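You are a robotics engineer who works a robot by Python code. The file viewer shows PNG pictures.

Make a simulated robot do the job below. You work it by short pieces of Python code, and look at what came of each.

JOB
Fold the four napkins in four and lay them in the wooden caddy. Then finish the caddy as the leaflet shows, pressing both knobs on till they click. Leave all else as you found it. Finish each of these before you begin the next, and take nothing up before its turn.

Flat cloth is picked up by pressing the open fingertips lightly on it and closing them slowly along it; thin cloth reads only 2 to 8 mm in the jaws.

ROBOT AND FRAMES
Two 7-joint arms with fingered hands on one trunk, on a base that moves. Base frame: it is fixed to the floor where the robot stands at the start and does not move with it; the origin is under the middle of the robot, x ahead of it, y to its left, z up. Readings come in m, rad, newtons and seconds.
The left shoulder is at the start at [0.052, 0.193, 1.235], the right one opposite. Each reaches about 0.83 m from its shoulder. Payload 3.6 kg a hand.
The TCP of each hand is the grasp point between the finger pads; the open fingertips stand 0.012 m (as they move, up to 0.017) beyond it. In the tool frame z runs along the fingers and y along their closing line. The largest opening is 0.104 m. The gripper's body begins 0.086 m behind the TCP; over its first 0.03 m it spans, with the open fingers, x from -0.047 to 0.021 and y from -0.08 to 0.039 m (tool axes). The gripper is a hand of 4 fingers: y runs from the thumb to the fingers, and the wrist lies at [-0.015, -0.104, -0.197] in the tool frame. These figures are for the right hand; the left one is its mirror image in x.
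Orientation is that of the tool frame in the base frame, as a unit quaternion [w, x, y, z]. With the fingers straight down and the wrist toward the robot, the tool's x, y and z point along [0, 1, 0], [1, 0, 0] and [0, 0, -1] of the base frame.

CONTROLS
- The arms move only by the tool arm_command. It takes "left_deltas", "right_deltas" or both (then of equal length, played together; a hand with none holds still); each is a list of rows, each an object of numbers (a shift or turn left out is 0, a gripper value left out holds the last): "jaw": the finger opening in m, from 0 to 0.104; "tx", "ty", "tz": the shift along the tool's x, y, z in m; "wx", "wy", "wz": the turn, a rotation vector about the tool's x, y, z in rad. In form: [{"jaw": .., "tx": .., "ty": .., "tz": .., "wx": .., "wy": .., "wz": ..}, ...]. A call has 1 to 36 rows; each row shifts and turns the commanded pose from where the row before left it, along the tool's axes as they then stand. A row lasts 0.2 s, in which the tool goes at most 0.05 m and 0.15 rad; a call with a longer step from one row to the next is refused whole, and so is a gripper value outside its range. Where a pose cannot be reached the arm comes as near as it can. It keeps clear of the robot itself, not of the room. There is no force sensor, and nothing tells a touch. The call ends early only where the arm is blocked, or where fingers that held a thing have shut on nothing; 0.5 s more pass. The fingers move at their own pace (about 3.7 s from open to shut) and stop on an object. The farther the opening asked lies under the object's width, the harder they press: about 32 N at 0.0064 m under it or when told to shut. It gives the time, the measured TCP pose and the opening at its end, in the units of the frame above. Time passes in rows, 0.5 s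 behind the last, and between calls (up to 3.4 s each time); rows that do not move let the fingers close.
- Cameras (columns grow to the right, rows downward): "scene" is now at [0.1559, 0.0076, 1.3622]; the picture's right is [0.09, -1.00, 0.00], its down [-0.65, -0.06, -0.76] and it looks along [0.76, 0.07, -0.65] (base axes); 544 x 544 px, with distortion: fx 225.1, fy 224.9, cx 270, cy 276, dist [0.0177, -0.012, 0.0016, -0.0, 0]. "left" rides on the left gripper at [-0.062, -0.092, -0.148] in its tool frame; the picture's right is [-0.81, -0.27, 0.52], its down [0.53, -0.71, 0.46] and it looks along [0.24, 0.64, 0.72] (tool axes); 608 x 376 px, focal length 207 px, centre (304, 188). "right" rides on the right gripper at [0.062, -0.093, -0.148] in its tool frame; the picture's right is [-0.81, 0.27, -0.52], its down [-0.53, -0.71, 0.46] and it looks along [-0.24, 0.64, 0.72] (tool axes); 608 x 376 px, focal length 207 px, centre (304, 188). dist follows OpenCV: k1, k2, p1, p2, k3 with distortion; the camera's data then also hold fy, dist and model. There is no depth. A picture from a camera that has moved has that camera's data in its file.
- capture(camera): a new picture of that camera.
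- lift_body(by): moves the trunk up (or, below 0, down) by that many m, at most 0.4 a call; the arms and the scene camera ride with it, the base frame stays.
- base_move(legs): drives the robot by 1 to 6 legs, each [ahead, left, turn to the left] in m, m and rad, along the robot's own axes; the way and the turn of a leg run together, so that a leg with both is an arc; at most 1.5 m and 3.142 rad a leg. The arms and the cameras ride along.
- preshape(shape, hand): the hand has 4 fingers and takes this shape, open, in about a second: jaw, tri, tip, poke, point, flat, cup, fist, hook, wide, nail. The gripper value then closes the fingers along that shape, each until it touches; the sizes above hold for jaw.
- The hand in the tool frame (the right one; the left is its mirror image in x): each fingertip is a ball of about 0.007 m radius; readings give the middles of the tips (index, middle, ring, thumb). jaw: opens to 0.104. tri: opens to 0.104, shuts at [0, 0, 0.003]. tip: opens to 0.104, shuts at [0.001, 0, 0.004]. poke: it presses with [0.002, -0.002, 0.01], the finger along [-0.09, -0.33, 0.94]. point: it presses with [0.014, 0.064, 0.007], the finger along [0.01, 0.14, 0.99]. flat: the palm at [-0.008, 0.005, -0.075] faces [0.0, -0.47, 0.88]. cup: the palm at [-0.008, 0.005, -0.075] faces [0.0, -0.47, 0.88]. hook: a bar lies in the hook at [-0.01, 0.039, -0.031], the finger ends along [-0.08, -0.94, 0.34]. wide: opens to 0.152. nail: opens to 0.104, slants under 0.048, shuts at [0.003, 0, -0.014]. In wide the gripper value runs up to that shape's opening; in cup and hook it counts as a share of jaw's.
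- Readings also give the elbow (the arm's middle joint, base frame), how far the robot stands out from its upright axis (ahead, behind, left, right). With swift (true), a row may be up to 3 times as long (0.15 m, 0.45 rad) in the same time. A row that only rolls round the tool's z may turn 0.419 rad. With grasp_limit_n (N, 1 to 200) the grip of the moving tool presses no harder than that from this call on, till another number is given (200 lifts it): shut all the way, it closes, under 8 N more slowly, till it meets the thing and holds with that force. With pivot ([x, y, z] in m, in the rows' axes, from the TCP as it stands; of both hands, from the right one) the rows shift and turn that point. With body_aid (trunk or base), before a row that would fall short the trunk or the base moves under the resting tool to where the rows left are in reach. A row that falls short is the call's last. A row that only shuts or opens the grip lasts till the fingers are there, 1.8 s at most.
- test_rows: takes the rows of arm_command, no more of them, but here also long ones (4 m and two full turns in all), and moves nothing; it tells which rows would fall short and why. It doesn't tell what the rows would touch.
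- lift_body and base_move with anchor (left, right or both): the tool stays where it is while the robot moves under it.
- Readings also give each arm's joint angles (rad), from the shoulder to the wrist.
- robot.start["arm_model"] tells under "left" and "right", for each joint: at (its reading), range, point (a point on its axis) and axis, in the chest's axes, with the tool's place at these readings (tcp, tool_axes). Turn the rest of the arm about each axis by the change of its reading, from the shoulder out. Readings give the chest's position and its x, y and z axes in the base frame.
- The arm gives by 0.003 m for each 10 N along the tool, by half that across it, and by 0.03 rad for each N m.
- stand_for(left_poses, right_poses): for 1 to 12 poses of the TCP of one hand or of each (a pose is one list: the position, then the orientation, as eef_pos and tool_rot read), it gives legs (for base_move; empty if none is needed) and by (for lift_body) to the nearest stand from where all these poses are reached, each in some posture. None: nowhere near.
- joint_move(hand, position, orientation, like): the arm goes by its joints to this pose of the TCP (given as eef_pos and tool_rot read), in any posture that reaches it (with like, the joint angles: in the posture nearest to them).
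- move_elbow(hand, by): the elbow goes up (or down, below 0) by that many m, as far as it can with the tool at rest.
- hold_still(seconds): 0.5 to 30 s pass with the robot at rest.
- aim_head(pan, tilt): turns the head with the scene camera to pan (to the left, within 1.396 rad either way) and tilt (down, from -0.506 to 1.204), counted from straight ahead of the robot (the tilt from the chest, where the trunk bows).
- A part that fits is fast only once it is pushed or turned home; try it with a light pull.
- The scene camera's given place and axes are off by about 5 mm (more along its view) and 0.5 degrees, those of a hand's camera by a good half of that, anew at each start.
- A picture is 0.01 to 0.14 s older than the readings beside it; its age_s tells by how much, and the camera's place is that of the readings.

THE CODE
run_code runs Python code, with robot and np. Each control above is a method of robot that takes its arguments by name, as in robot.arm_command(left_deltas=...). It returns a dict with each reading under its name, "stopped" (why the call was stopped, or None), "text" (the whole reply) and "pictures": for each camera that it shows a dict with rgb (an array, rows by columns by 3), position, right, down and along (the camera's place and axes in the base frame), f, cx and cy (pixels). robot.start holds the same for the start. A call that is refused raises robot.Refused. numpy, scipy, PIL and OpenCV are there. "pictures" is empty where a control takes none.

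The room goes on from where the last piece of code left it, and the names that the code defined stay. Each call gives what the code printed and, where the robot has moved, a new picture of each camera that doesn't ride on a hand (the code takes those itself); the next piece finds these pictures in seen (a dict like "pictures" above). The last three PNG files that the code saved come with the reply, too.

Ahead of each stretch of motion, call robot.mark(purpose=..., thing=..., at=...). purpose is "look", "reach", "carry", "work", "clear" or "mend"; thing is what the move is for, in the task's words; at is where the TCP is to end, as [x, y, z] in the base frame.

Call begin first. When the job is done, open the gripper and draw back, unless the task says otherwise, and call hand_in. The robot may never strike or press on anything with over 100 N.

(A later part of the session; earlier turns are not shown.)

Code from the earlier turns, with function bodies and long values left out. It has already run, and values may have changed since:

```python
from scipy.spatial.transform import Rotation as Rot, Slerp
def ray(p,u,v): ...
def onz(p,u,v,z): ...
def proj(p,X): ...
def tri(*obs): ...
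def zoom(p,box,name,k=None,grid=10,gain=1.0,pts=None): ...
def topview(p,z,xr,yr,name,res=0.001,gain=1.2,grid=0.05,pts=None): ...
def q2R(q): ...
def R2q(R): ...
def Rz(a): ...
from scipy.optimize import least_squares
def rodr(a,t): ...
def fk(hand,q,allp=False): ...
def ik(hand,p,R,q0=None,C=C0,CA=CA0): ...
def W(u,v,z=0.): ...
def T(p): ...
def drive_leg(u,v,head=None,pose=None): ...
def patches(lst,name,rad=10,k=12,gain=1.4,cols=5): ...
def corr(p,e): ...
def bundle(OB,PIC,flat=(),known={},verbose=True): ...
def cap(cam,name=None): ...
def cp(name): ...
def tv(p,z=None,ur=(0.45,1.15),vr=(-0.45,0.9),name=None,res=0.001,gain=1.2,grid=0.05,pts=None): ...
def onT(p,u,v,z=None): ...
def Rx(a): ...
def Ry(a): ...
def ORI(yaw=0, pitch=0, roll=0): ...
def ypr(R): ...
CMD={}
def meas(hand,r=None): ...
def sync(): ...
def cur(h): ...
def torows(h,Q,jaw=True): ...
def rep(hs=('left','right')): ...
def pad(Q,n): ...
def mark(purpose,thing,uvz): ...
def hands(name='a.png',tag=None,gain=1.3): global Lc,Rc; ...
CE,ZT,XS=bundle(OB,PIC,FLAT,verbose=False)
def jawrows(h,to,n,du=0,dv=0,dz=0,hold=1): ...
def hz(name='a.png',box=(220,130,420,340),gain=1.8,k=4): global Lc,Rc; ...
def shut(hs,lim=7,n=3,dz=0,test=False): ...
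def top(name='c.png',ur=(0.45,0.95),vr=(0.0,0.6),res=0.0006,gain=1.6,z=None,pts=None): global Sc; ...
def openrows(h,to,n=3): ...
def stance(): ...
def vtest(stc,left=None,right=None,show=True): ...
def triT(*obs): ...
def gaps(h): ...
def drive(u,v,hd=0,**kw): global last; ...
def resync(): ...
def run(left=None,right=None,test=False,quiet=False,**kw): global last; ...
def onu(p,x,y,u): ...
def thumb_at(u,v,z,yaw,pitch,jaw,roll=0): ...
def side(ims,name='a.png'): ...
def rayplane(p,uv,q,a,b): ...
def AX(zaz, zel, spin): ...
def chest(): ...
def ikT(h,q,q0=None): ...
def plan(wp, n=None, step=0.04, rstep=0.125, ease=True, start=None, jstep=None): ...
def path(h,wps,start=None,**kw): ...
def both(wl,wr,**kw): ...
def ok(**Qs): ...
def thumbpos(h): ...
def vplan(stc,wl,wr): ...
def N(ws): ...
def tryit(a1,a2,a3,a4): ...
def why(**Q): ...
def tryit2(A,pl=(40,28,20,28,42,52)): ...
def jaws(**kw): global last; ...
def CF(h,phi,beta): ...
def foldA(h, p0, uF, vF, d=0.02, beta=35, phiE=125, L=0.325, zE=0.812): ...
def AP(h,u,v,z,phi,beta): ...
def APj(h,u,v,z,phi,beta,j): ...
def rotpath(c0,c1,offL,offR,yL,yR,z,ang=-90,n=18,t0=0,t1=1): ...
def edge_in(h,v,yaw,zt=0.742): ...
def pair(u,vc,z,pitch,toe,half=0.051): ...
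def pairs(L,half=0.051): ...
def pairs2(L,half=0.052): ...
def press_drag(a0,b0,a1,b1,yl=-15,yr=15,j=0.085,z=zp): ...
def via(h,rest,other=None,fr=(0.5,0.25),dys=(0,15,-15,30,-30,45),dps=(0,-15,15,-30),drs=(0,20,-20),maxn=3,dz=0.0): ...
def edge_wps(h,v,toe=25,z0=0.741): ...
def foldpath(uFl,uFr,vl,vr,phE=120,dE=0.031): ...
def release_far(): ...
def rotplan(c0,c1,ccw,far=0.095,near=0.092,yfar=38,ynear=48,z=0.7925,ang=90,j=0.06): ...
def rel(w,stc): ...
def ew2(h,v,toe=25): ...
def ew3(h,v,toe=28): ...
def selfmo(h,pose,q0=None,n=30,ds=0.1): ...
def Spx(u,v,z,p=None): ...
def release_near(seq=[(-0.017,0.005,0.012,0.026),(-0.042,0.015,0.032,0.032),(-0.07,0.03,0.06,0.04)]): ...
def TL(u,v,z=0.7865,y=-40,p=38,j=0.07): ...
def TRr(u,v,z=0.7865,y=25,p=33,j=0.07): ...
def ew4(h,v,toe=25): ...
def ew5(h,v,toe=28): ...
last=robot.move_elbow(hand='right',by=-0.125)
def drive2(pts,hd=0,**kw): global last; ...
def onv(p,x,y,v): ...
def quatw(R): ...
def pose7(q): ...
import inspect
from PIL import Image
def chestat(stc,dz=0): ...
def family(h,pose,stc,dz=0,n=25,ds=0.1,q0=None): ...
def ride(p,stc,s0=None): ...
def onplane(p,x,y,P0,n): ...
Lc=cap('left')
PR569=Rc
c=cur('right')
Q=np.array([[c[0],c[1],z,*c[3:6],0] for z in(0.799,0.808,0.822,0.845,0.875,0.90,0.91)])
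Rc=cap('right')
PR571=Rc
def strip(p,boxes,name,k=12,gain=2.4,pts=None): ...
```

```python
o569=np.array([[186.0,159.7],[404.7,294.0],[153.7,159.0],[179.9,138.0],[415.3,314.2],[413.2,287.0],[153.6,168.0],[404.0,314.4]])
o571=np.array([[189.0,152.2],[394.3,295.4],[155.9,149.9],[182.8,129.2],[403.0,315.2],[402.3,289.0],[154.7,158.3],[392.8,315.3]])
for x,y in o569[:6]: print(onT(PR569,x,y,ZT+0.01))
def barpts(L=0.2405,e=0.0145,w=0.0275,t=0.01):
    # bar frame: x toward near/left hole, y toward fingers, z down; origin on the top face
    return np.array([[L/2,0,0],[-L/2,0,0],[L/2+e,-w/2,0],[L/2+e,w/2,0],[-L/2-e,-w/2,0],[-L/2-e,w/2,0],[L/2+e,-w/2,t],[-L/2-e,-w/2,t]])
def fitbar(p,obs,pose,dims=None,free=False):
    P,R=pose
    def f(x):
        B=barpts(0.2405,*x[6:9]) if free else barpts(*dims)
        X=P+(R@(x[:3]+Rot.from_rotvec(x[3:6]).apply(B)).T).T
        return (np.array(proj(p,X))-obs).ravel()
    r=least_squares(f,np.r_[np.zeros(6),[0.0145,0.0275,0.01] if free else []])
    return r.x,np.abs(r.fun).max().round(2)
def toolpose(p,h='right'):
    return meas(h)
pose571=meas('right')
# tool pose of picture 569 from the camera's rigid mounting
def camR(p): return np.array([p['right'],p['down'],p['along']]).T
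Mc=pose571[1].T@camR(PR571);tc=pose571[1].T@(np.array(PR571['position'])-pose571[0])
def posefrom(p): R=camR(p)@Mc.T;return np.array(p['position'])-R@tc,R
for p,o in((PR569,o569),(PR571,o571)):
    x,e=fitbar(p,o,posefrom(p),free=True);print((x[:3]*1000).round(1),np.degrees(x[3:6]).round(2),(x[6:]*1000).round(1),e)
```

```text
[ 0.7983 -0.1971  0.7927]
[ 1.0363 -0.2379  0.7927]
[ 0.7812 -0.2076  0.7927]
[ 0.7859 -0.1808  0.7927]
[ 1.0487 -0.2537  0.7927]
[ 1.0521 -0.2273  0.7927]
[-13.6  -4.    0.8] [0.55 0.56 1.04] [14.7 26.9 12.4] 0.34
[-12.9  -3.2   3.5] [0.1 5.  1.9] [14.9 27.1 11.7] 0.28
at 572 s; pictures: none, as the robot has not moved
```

```python
S2=(0.11,0.15,24)
print(ride(cur('right'),S2),ride(T(last['right_elbow']),S2),ride(cur('left'),S2))
mark('carry','bar',ride(cur('right'),S2))
drive(*S2)
J={h:CMD[h][2] for h in CMD}
last=robot.aim_head(pan=-0.65,tilt=0.85)
rep();print(T(last['right_elbow']).round(3))
Sc=cap('scene');hands(gain=1.7);PR574,PL574,PS574=Rc,Lc,Sc
strip(Rc,[(148,125,208,185),(370,275,415,325)],'b.png')
```

```text
[ 0.67163742 -0.16626905  0.91      ] [ 0.37625223 -0.26572149  1.123     ] [0.45680709 0.36936326 0.9799    ]
stopped None stance [ 0.113  0.153 23.72 ] t 574.0
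left at [0.4587 0.3699 0.9798] [-8.3 34.8  0.2] w 0.0389 | err mm [ 0.1 -0.1 -0.1] tips [[0.0272, 0.0042], [0.0272, 0.0041], [0.0282, -0.0002], [-0.0278, 0.0029]]
right at [ 0.6698 -0.1664  0.9104] [78.3 -0.1 -0. ] w 0.0187 | err mm [ 0.1 -0.1 -0.2] tips [[0.0161, 0.0041], [0.0161, 0.0049], [0.013, -0.0004], [-0.0205, 0.0033]]
[ 0.374 -0.264  1.123]
at 575 s; pictures: scene, a.png, b.png
```

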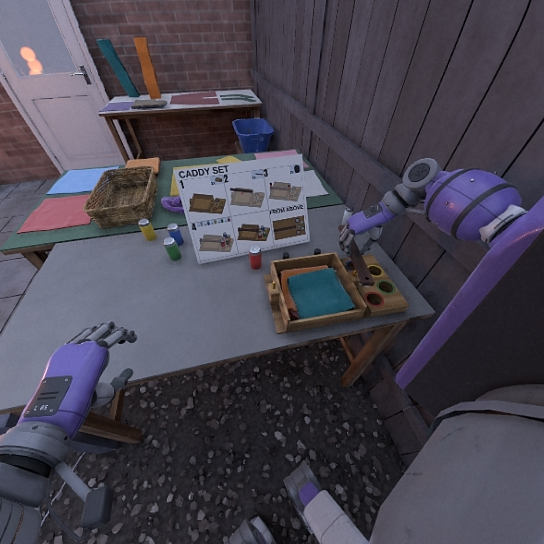

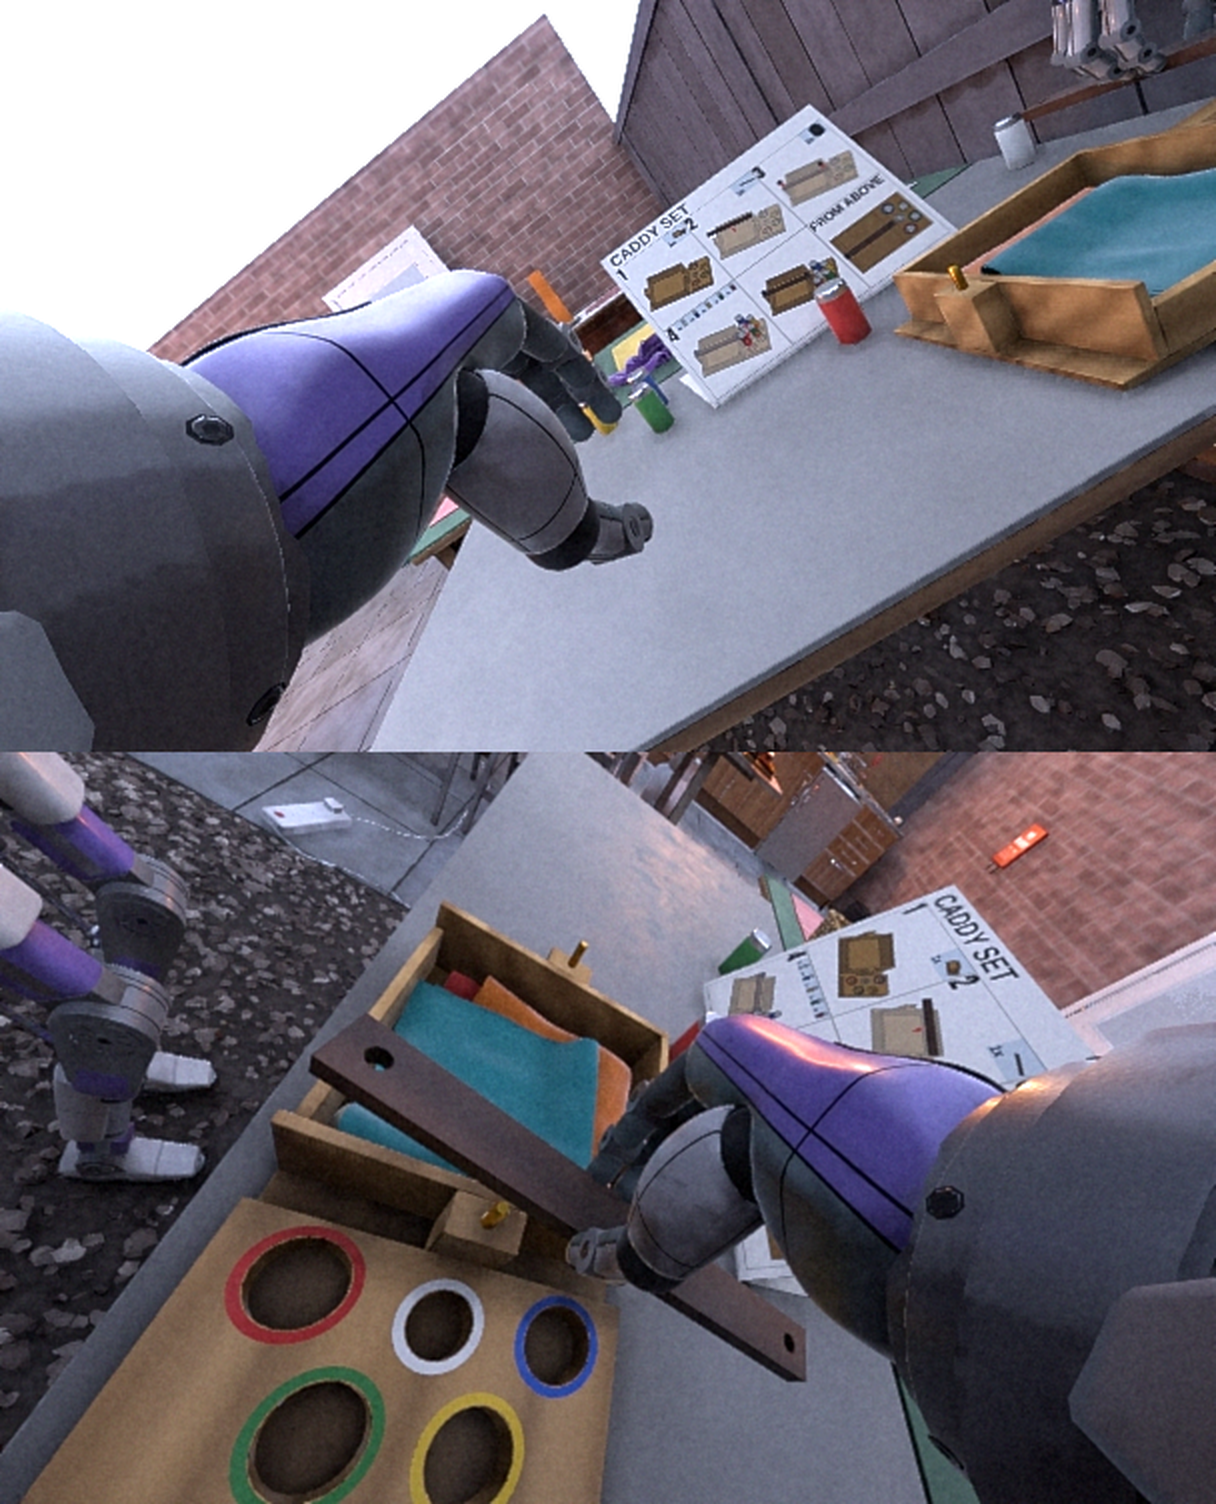

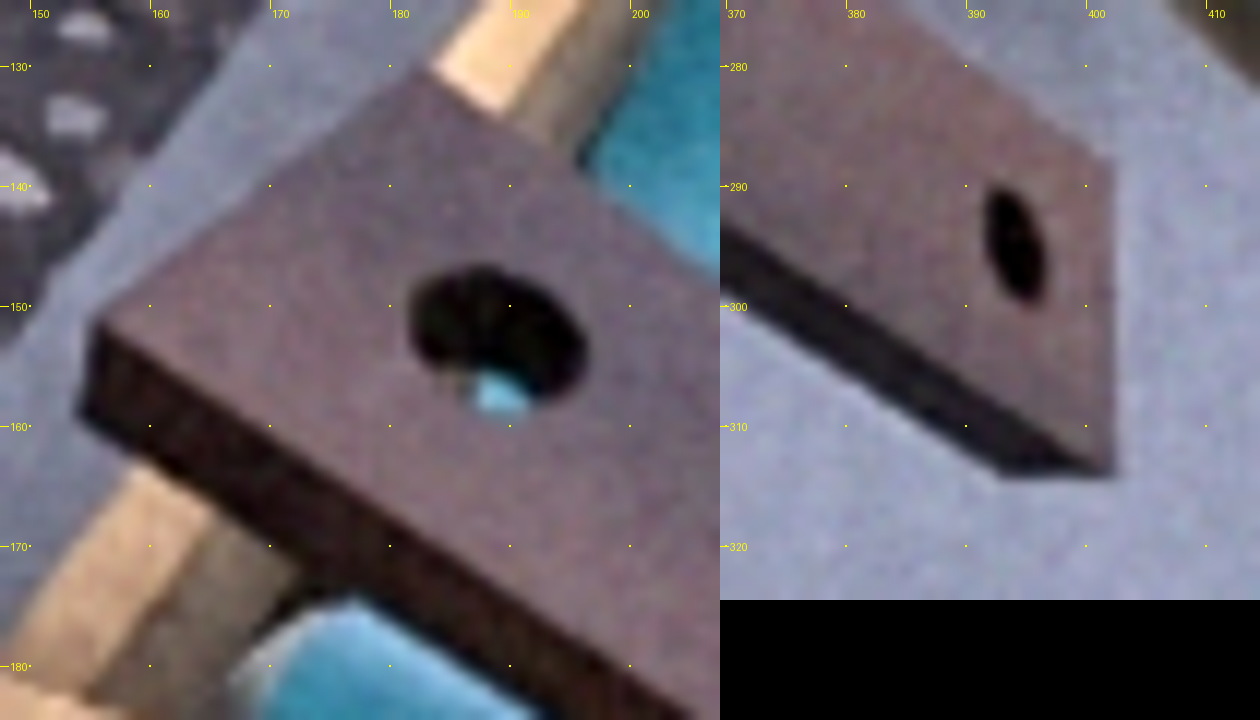

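```python
o574=np.array([[189.0,152.7],[394.1,294.9],[155.5,150.6],[182.5,129.6],[402.7,314.4],[402.5,288.3],[153.9,159.0],[392.6,314.5]])
DIM=(0.0148,0.027,0.012)
for p,o in((PR569,o569),(PR571,o571),(PR574,o574)):
    x,e=fitbar(p,o,posefrom(p),dims=DIM);print((x[:3]*1000).round(1),np.degrees(x[3:6]).round(2),e)
XB=x
strip(Rc,[(225,210,270,255),(270,85,310,125)],'a.png',k=14,gain=1.8)
strip(Lc,[(455,115,500,160)],'b.png',k=14,gain=1.8)
# left camera prediction
PLp=meas('left');ML=PLp[1].T@camR(Lc);tL=PLp[1].T@(np.array(Lc['position'])-PLp[0])
def vcam(h,q):
    P,R=W(*q[:3]),ORI(*q[3:6]);M,t,b=(ML,tL,Lc) if h=='left' else (Mc,tc,Rc)
    d=dict(b);A=R@M;d['position']=P+R@t;d['right'],d['down'],d['along']=A.T;return d
for q in([0.70,0.205,0.875,-40,45,0],[0.66,0.2,0.88,-45,45,0],[0.62,0.2,0.88,-50,45,0],[0.58,0.16,0.88,-35,45,0],[0.58,0.16,0.88,-35,55,0]):
    d=vcam('left',q);print(q,T(d['position']).round(3),np.round(proj(d,[W(0.644,0.076,0.869),W(0.638,-0.1645,0.869)])).tolist(),ok(left=path('left',[q+[0.04]])))
```

```text
[  46.7  -70.6 -112.4] [-17.89 -10.95   5.32] 81.76
[  47.4  -69.9 -111.5] [-18.23  -8.68   7.82] 76.67
[  47.4  -69.9 -111.4] [-18.2   -8.68   7.56] 76.5
[0.7, 0.205, 0.875, -40, 45, 0] [0.532 0.264 0.916] [[437.0, 145.0], [519.0, 67.0]] True
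[0.66, 0.2, 0.88, -45, 45, 0] [0.498 0.274 0.921] [[393.0, 168.0], [463.0, 101.0]] True
[0.62, 0.2, 0.88, -50, 45, 0] [0.465 0.288 0.921] [[361.0, 181.0], [422.0, 123.0]] True
[0.58, 0.16, 0.88, -35, 45, 0] [0.407 0.205 0.921] [[342.0, 195.0], [442.0, 115.0]] True
[0.58, 0.16, 0.88, -35, 55, 0] [0.404 0.207 0.891] [[349.0, 206.0], [456.0, 135.0]] True
at 575 s; pictures: scene, a.png, b.png
```

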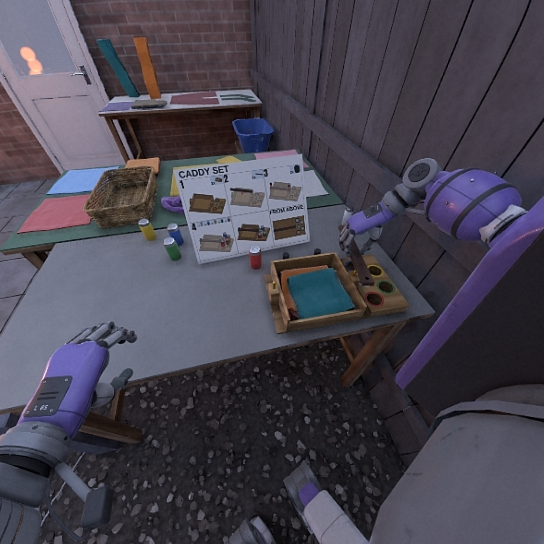

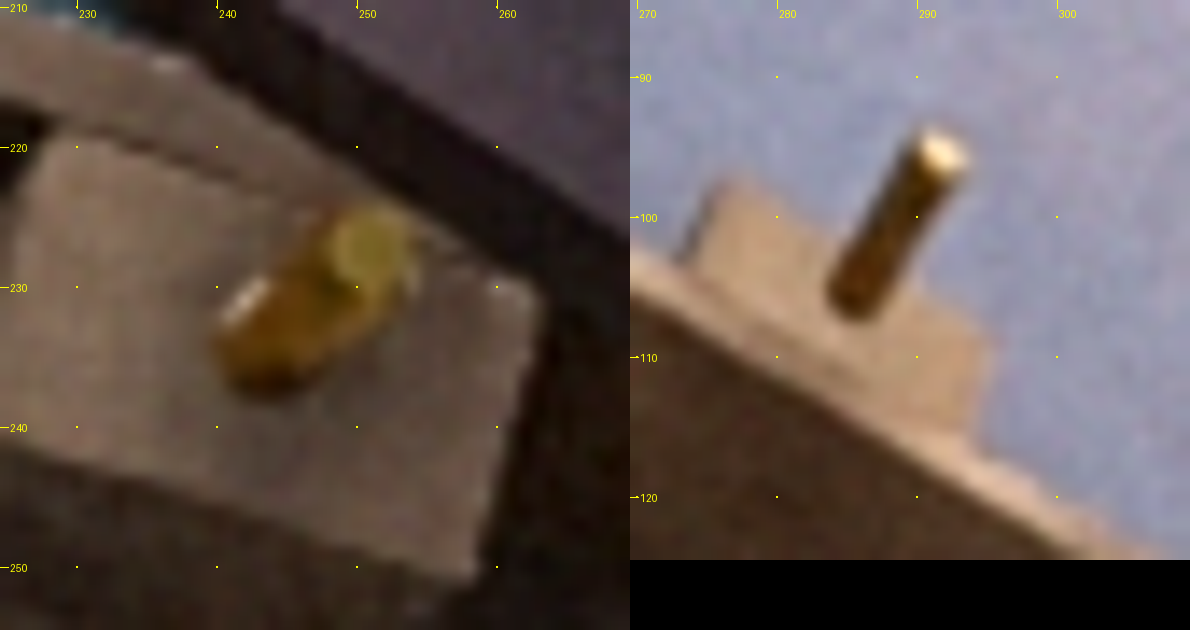

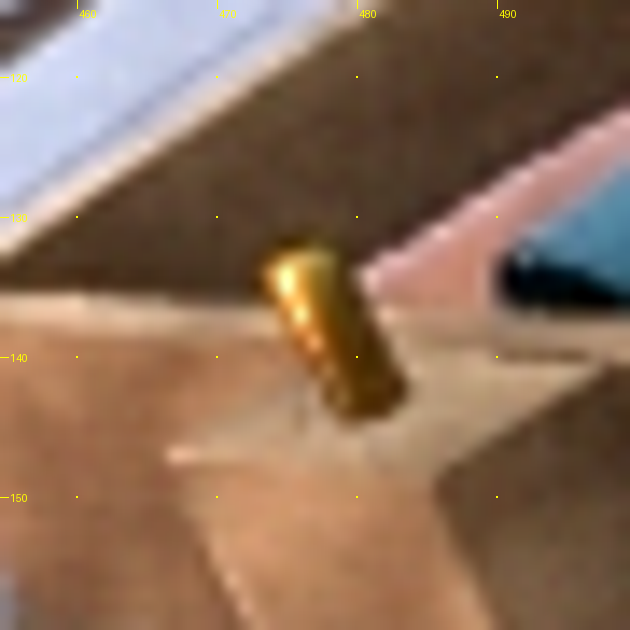

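```python
DIM=(0.2405,0.0148,0.027,0.012)
for p,o in((PR569,o569),(PR571,o571),(PR574,o574)):
    x,e=fitbar(p,o,posefrom(p),dims=DIM);print((x[:3]*1000).round(1),np.degrees(x[3:6]).round(2),e)
XB=x
print('left pin top',triT((Rc,291.8,95.5),(Lc,475.6,133.2)),'base',triT((Rc,285.6,105.9),(Lc,480.7,143.2)))
for z in(0.866,0.869,0.872):print(z,onT(Rc,250.8,227.2,z),onT(Rc,243.8,234.3,z-0.022))
def handfor(PL_,PR_,zbot,xb):
    # hand pose that puts the bar level with holes over PL_,PR_ and its underside at zbot
    yaw=np.degrees(np.arctan2(PL_[1]-PR_[1],PL_[0]-PR_[0]))-90
    Rh=ORI(yaw,0,0)@Rot.from_rotvec(xb[3:6]).as_matrix().T
    c=W((PL_[0]+PR_[0])/2,(PL_[1]+PR_[1])/2,zbot+0.012)
    return list(T(c-Rh@xb[:3]))+list(ypr(Rh))
g=handfor((0.644,0.076),(0.638,-0.1645),0.90,XB);print(np.round(g,4))
d=vcam('right',g);print(np.round(proj(d,[W(0.644,0.076,0.869),W(0.638,-0.1645,0.869)]),1))
c=cur('right')
wr=[[0.655,-0.10,0.918,42,0,2,0],g+[0]]
wl=[[0.58,0.30,0.93,-25,40,0,0.04],[0.695,0.205,0.88,-38,45,0,0.04]]
Q=both(wl,wr,rstep=0.11) if 'rstep' in inspect.signature(plan).parameters else both(wl,wr)
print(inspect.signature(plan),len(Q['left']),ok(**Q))
```

```text
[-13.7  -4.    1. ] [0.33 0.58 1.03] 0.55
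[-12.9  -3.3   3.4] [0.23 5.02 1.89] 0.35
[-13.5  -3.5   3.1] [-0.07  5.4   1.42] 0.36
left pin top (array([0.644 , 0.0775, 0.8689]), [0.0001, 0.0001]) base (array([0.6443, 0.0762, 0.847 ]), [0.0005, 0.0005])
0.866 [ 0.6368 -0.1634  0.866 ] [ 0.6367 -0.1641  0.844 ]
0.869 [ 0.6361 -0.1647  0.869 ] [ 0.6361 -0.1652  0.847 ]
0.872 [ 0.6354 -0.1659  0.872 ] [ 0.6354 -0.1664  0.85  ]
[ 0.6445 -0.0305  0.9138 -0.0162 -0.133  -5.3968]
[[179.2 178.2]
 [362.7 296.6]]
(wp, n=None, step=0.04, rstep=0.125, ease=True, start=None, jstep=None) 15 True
at 575 s; pictures: scene
```

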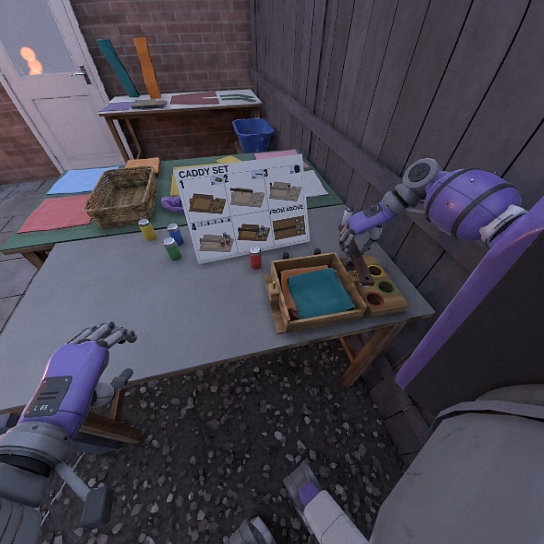

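```python
PINL=np.array([0.644,0.077]);PINR=np.array([0.6365,-0.164])
g=handfor(PINL,PINR,0.902,XB);g[0]+=0.006
wr=[[0.66,-0.10,0.918,40,0,-3,0],g+[0]]
Q=both(wl,wr,rstep=0.11)
mark('carry','bar',[0.644,-0.031,0.861])
run(**Q)
print(T(last['right_elbow']).round(3),last['right_joint angles'])
Sc=cap('scene');hands(gain=1.7);PR579,PL579,PS579=Rc,Lc,Sc
```

```text
t 578.7
left at [0.6951 0.2052 0.8798] [-38.   44.8  -0.1] w 0.0389 | err mm [ 0.1  0.2 -0.2] tips [[0.0272, 0.0042], [0.0272, 0.0041], [0.0282, -0.0002], [-0.0278, 0.0029]]
right at [ 0.6497 -0.0294  0.9157] [-0.4 -0.  -5.4] w 0.0194 | err mm [-0.1  0.4 -0.1] tips [[0.0161, 0.0041], [0.0165, 0.0042], [0.0117, 0.001], [-0.0205, 0.0033]]
[ 0.353 -0.234  1.054] [0.274, 0.967, 0.026, 2.187, 0.461, -1.482, 0.843]
at 579 s; pictures: scene, a.png
```

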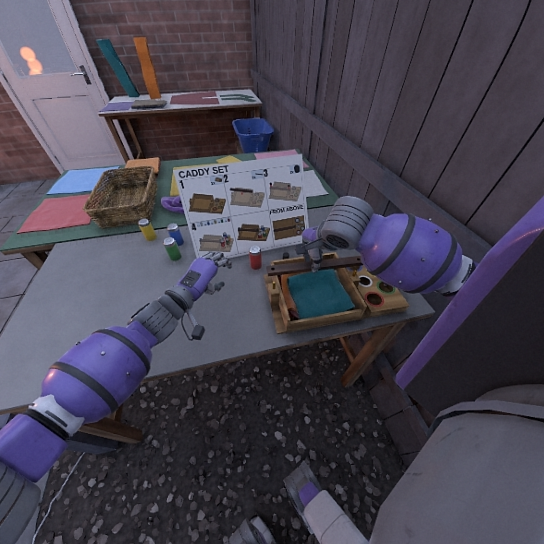

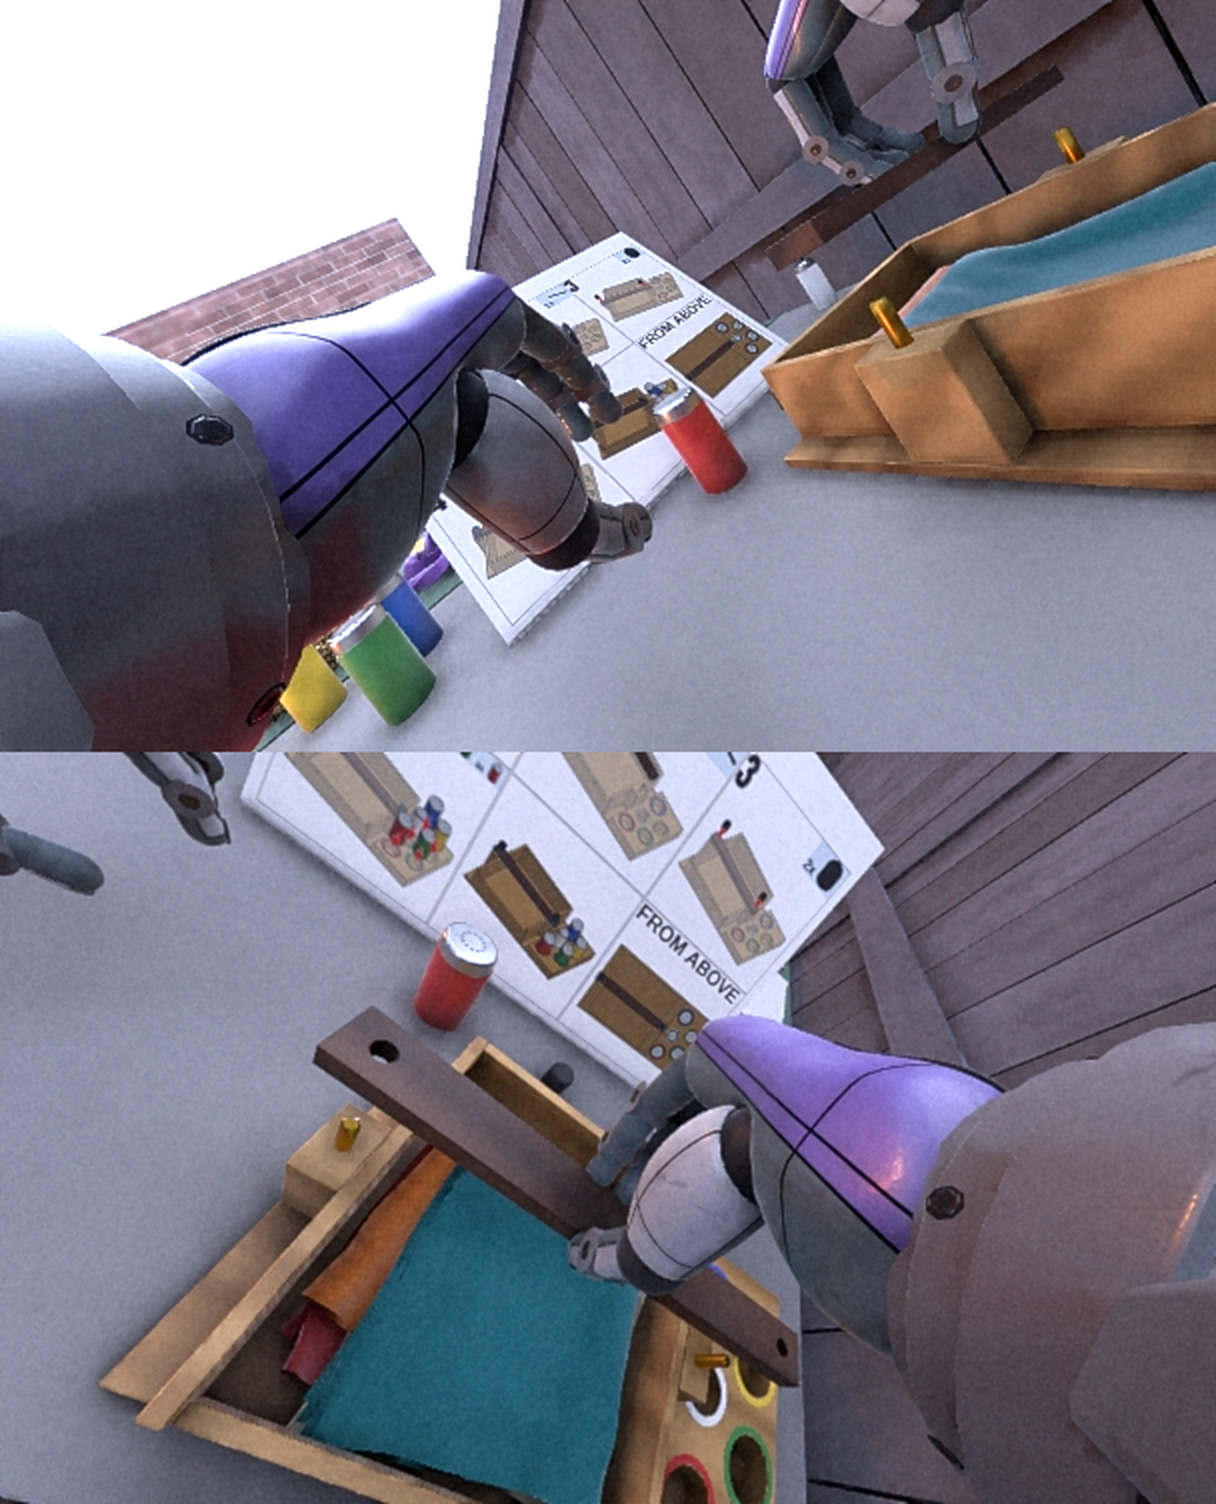

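```python
strip(Rc,[(150,120,205,205),(342,280,405,325)],'a.png',k=11,gain=2.4)
strip(Lc,[(375,100,465,180),(510,25,550,90)],'b.png',k=10,gain=2.4)
```

```text
at 579 s; pictures: a.png, b.png
```

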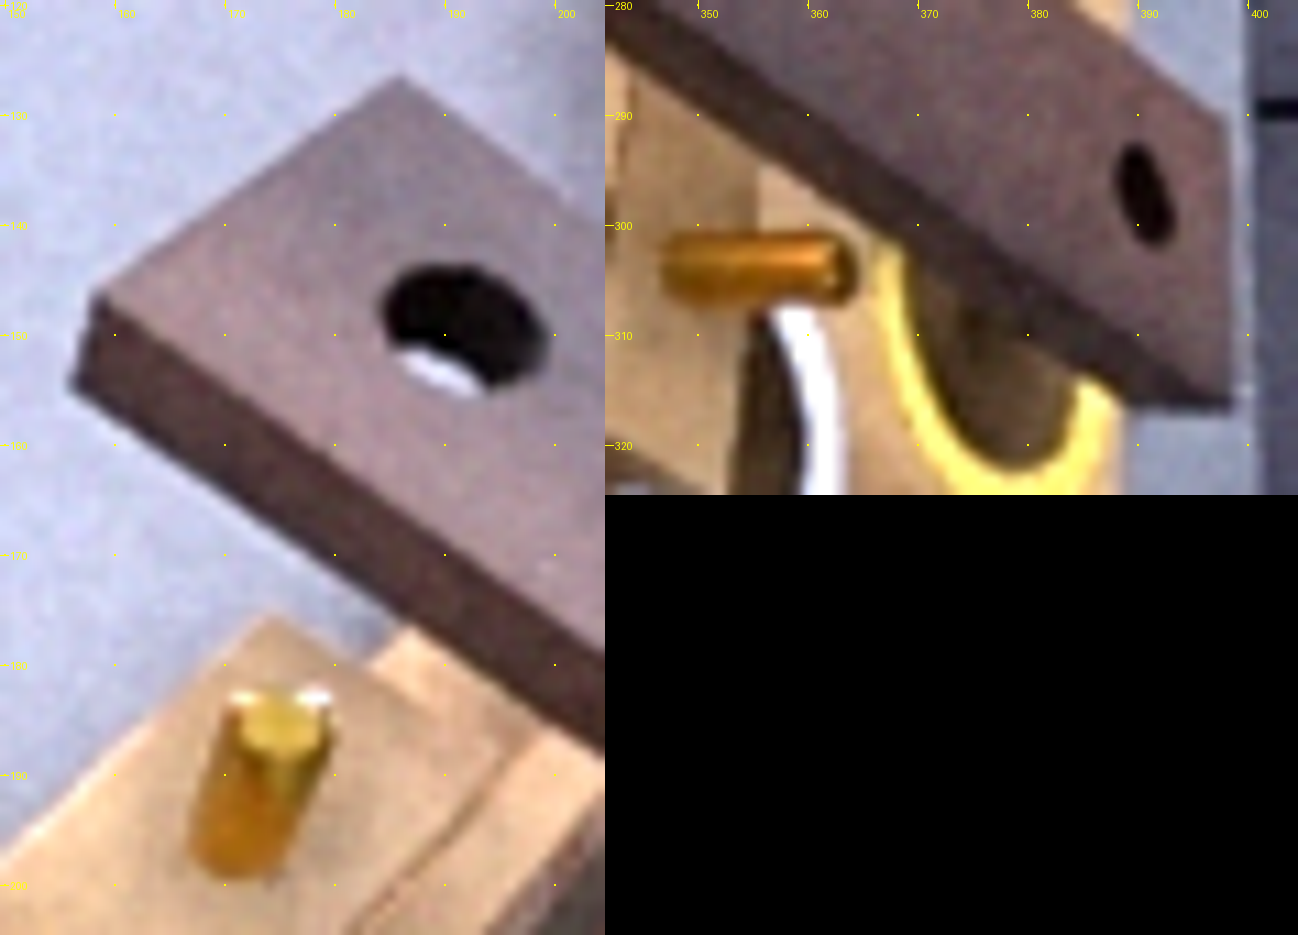

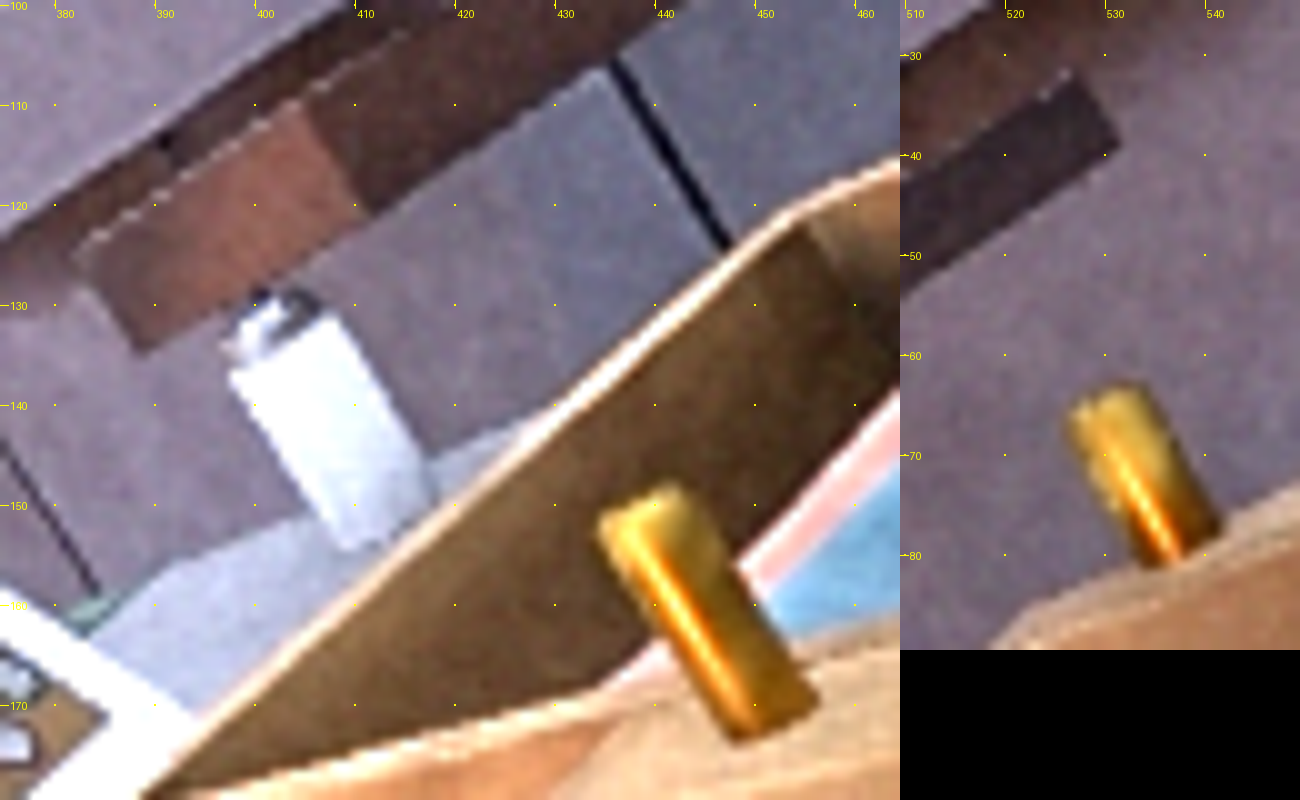

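```python
o579=np.array([[191.8,149.5],[390.5,297.3],[158.3,146.0],[185.7,126.3],[398.8,316.9],[398.2,290.8],[155.8,155.0],[388.7,316.8]])
x,e=fitbar(Rc,o579,posefrom(Rc),dims=DIM);print((x[:3]*1000).round(1),np.degrees(x[3:6]).round(2),e)
def barworld(x,pose,B):
    P,R=pose;return P+(R@(x[:3]+Rot.from_rotvec(x[3:6]).apply(B)).T).T
L,e_,w,t=DIM
BL=np.array([[L/2+e_,-w/2,0],[L/2+e_,-w/2,t],[L/2+e_,w/2,0],[L/2+e_,w/2,t],[-L/2-e_,-w/2,0],[-L/2-e_,-w/2,t]])
oL=np.array([[404.2,110.0],[411.3,121.0],[381.5,125.3],[388.8,135.0],[527.0,31.7],[531.7,39.0]])
print((np.array(proj(Lc,barworld(x,posefrom(Rc),BL)))-oL).round(1))
def fit2(pR,oR,pL,oL,BLs):
    pose=posefrom(pR)
    f=lambda x:np.r_[(np.array(proj(pR,barworld(x,pose,barpts(*DIM))))-oR).ravel(),(np.array(proj(pL,barworld(x,pose,BLs)))-oL).ravel()]
    r=least_squares(f,XB);return r.x,r.fun
x2,r=fit2(Rc,o579,Lc,oL,BL);print((x2[:3]*1000).round(1),np.degrees(x2[3:6]).round(2),r.round(1))
HB=np.array([[L/2,0,t],[-L/2,0,t]])
for xx in(x,x2):print([T(p).round(4) for p in barworld(xx,posefrom(Rc),HB)])
print('L top',triT((Rc,175.3,185.5),(Lc,438.0,149.8)),triT((Rc,175.3,185.5),(PR574,291.8,95.5)))
print('L base',triT((Rc,171.3,196.2),(Lc,451.7,171.3)))
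print('R top',triT((Rc,363.2,304.0),(Lc,529.5,64.3)),triT((Rc,363.2,304.0),(PR574,250.8,227.2)),triT((Lc,529.5,64.3),(PR574,250.8,227.2)))
for z in(0.867,0.869):print(z,onT(Rc,175.3,185.5,z),onT(Rc,363.2,304.0,z))
```

```text
[-13.9  -3.9   3.7] [1.7 7.4 2.1] 0.18
[[-0.1 -2.5]
 [ 0.5 -1.2]
 [ 0.7 -2.4]
 [ 0.2 -1.4]
 [ 2.  -1.9]
 [ 2.  -1.2]]
[-13.5  -3.1   4.2] [1.56 7.11 2.12] [-0.2 -0.1 -0.2 -0.8  0.2 -0.1 -0.   0.1 -0.2 -1.1 -0.1 -0.7  0.3  0.1
 -0.1 -1.1 -0.3 -0.5  0.3  0.8  0.6 -0.8  0.   0.2  1.  -1.3  1.1 -0.7]
[array([0.6515, 0.078 , 0.9056]), array([ 0.6403, -0.1621,  0.8972])]
[array([0.6523, 0.0783, 0.9043]), array([ 0.6411, -0.1618,  0.8972])]
L top (array([0.6438, 0.0768, 0.8698]), [0.0003, 0.0003]) (array([0.6439, 0.0768, 0.8694]), [0.0002, 0.0002])
L base (array([0.6434, 0.0767, 0.8465]), [0.0004, 0.0004])
R top (array([ 0.6362, -0.1647,  0.8703]), [0.001, 0.001]) (array([ 0.6357, -0.1651,  0.87  ]), [0.0002, 0.0002]) (array([ 0.6366, -0.1649,  0.8701]), [0.0007, 0.0007])
0.867 [0.6448 0.0771 0.867 ] [ 0.6366 -0.1684  0.867 ]
0.869 [0.6439 0.0768 0.869 ] [ 0.6358 -0.1662  0.869 ]
at 579 s; pictures: none, as the robot has not moved
```

```python
PINL=np.array([0.6439,0.0768]);PINR=np.array([0.6358,-0.1648])
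XB=(x+x2)/2
g=handfor(PINL,PINR,0.8735,XB);print(np.round(g,4))
m=handfor(PINL,PINR,0.884,XB)
run(right=np.array([list((np.array(m)+cur('right')[:6])/2)+[0],m+[0],list((np.array(m)*0.3+np.array(g)*0.7))+[0],g+[0]]))
Rc=cap('right');Lc=cap('left');PR580,PL580=Rc,Lc
strip(Rc,[(150,120,205,180),(352,280,405,325)],'a.png',k=12,gain=2.4)
strip(Lc,[(400,115,470,180),(510,35,555,90)],'b.png',k=11,gain=2.4)
```

```text
[ 0.6432 -0.0299  0.8878  0.2906  1.4917 -7.2833]
t 579.8
right at [ 0.6431 -0.0301  0.8876] [ 0.5  1.4 -7. ] w 0.0194 | err mm [-0.2 -0.2 -0.2] tips [[0.0161, 0.0041], [0.0165, 0.0042], [0.0117, 0.001], [-0.0205, 0.0033]]
at 580 s; pictures: scene, a.png, b.png
```

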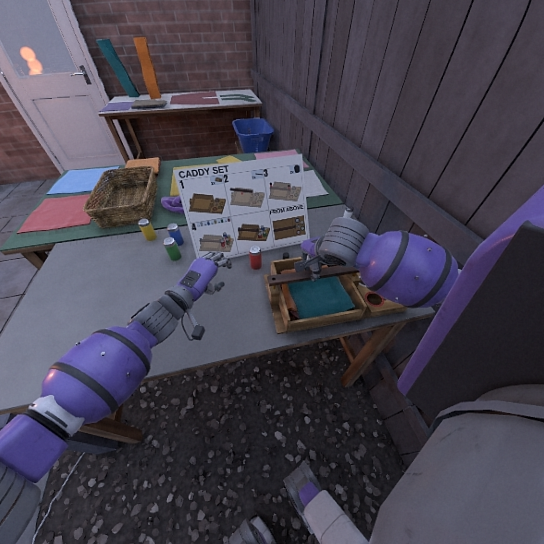

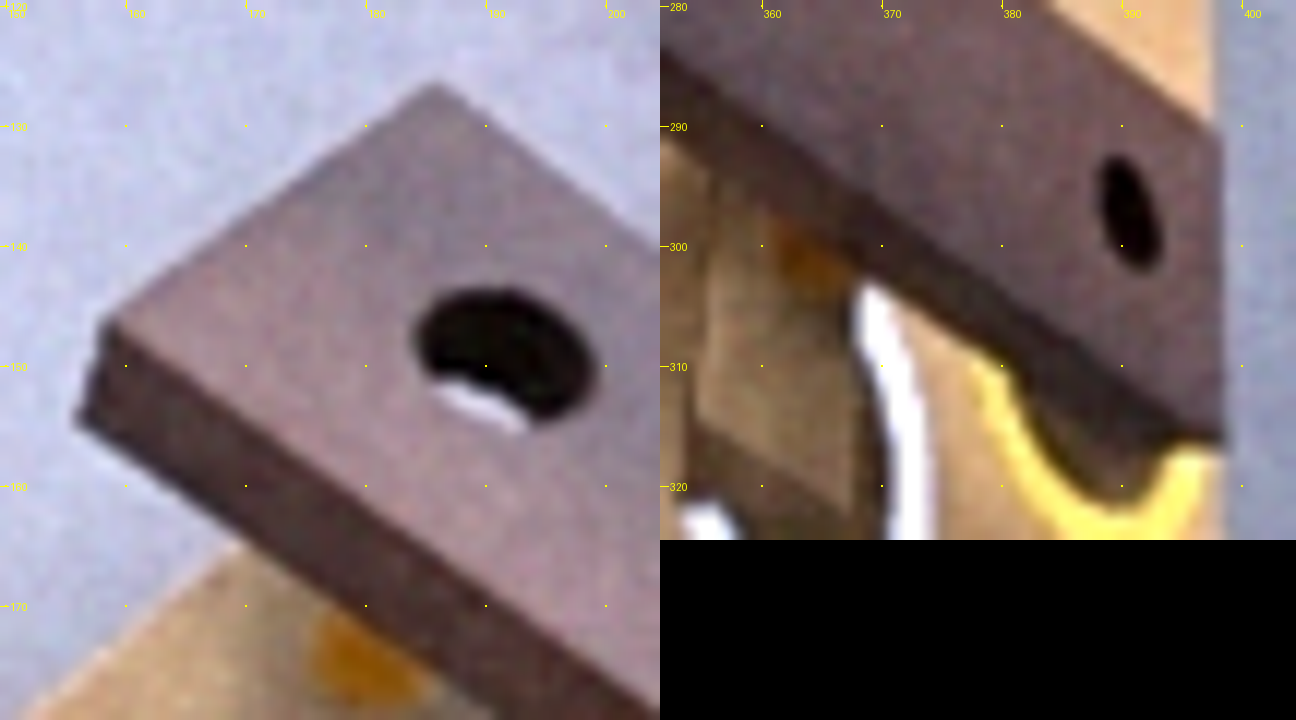

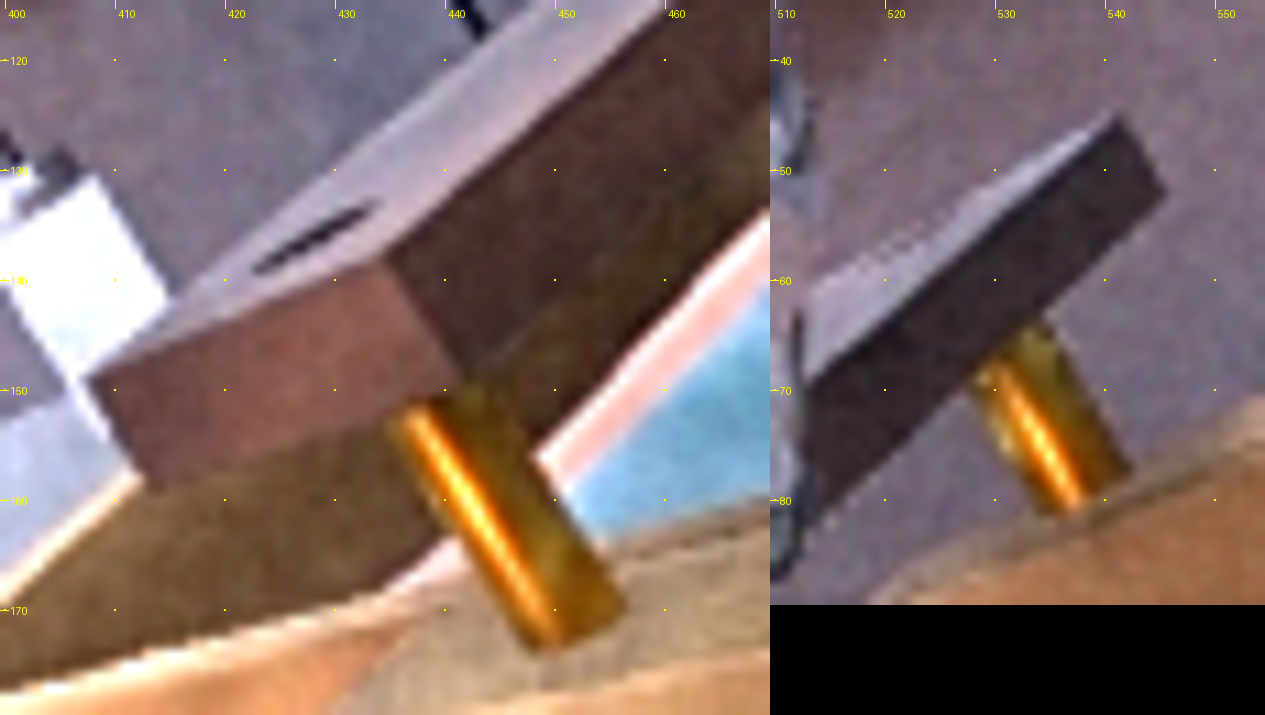

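```python
o580=np.array([[191.6,149.4],[390.6,297.2],[158.2,145.8],[185.7,126.2],[398.7,316.8],[398.3,290.6],[155.7,155.0],[388.7,316.7]])
BL2=np.vstack([BL,[[L/2,0,0]]])
oL=np.array([[434.4,138.0],[441.7,148.8],[407.0,149.2],[413.0,159.0],[541.2,45.0],[545.7,52.0],[427.8,136.3]])
x2,r=fit2(Rc,o580,Lc,oL,BL2);print((x2[:3]*1000).round(1),np.degrees(x2[3:6]).round(2),r.round(1))
x,e=fitbar(Rc,o580,posefrom(Rc),dims=DIM)
for xx in(x,x2):
    hh=[T(p) for p in barworld(xx,posefrom(Rc),HB)];print(((hh[0][:2]-PINL)*1000).round(1),hh[0][2].round(4),((hh[1][:2]-PINR)*1000).round(1),hh[1][2].round(4))
print(triT((Rc,191.6,149.4),(Lc,427.8,136.3)))
```

```text
[-13.5  -3.2   4.2] [1.32 7.11 2.15] [-0.1 -0.1 -0.3 -0.6  0.2  0.1 -0.1  0.1 -0.1 -0.9 -0.1 -0.4  0.3  0.1
 -0.2 -0.9 -0.5 -0.6 -0.2  1.1 -0.2 -0.6  0.6  0.4  0.8 -1.4  0.7 -0.3
  0.6 -0.6]
[-0.3  0.4] 0.8742 [0.5 1.7] 0.8729
[0.4 0.6] 0.8732 [1.2 1.9] 0.8728
(array([0.6447, 0.0775, 0.8849]), [0.0002, 0.0002])
at 580 s; pictures: none, as the robot has not moved
```

```python
c=cur('right');c[0]-=0.0006;c[1]-=0.0011
Q=np.array([c-np.array([0,0,d,0,0,0,0]) for d in(0.001,0.0035,0.0065,0.010)])
run(right=Q)
Rc=cap('right');Lc=cap('left')
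strip(Rc,[(150,120,205,180),(352,280,405,325)],'a.png',k=12,gain=2.4)
strip(Lc,[(400,115,470,180),(510,35,555,90)],'b.png',k=11,gain=2.4)
```

```text
t 581.1
right at [ 0.6428 -0.031   0.8775] [ 0.5  1.3 -6.9] w 0.0191 | err mm [ 0.2 -0.1 -0.3] tips [[0.0164, 0.0043], [0.0165, 0.0042], [0.012, 0.0005], [-0.0205, 0.0033]]
at 581 s; pictures: scene, a.png, b.png
```

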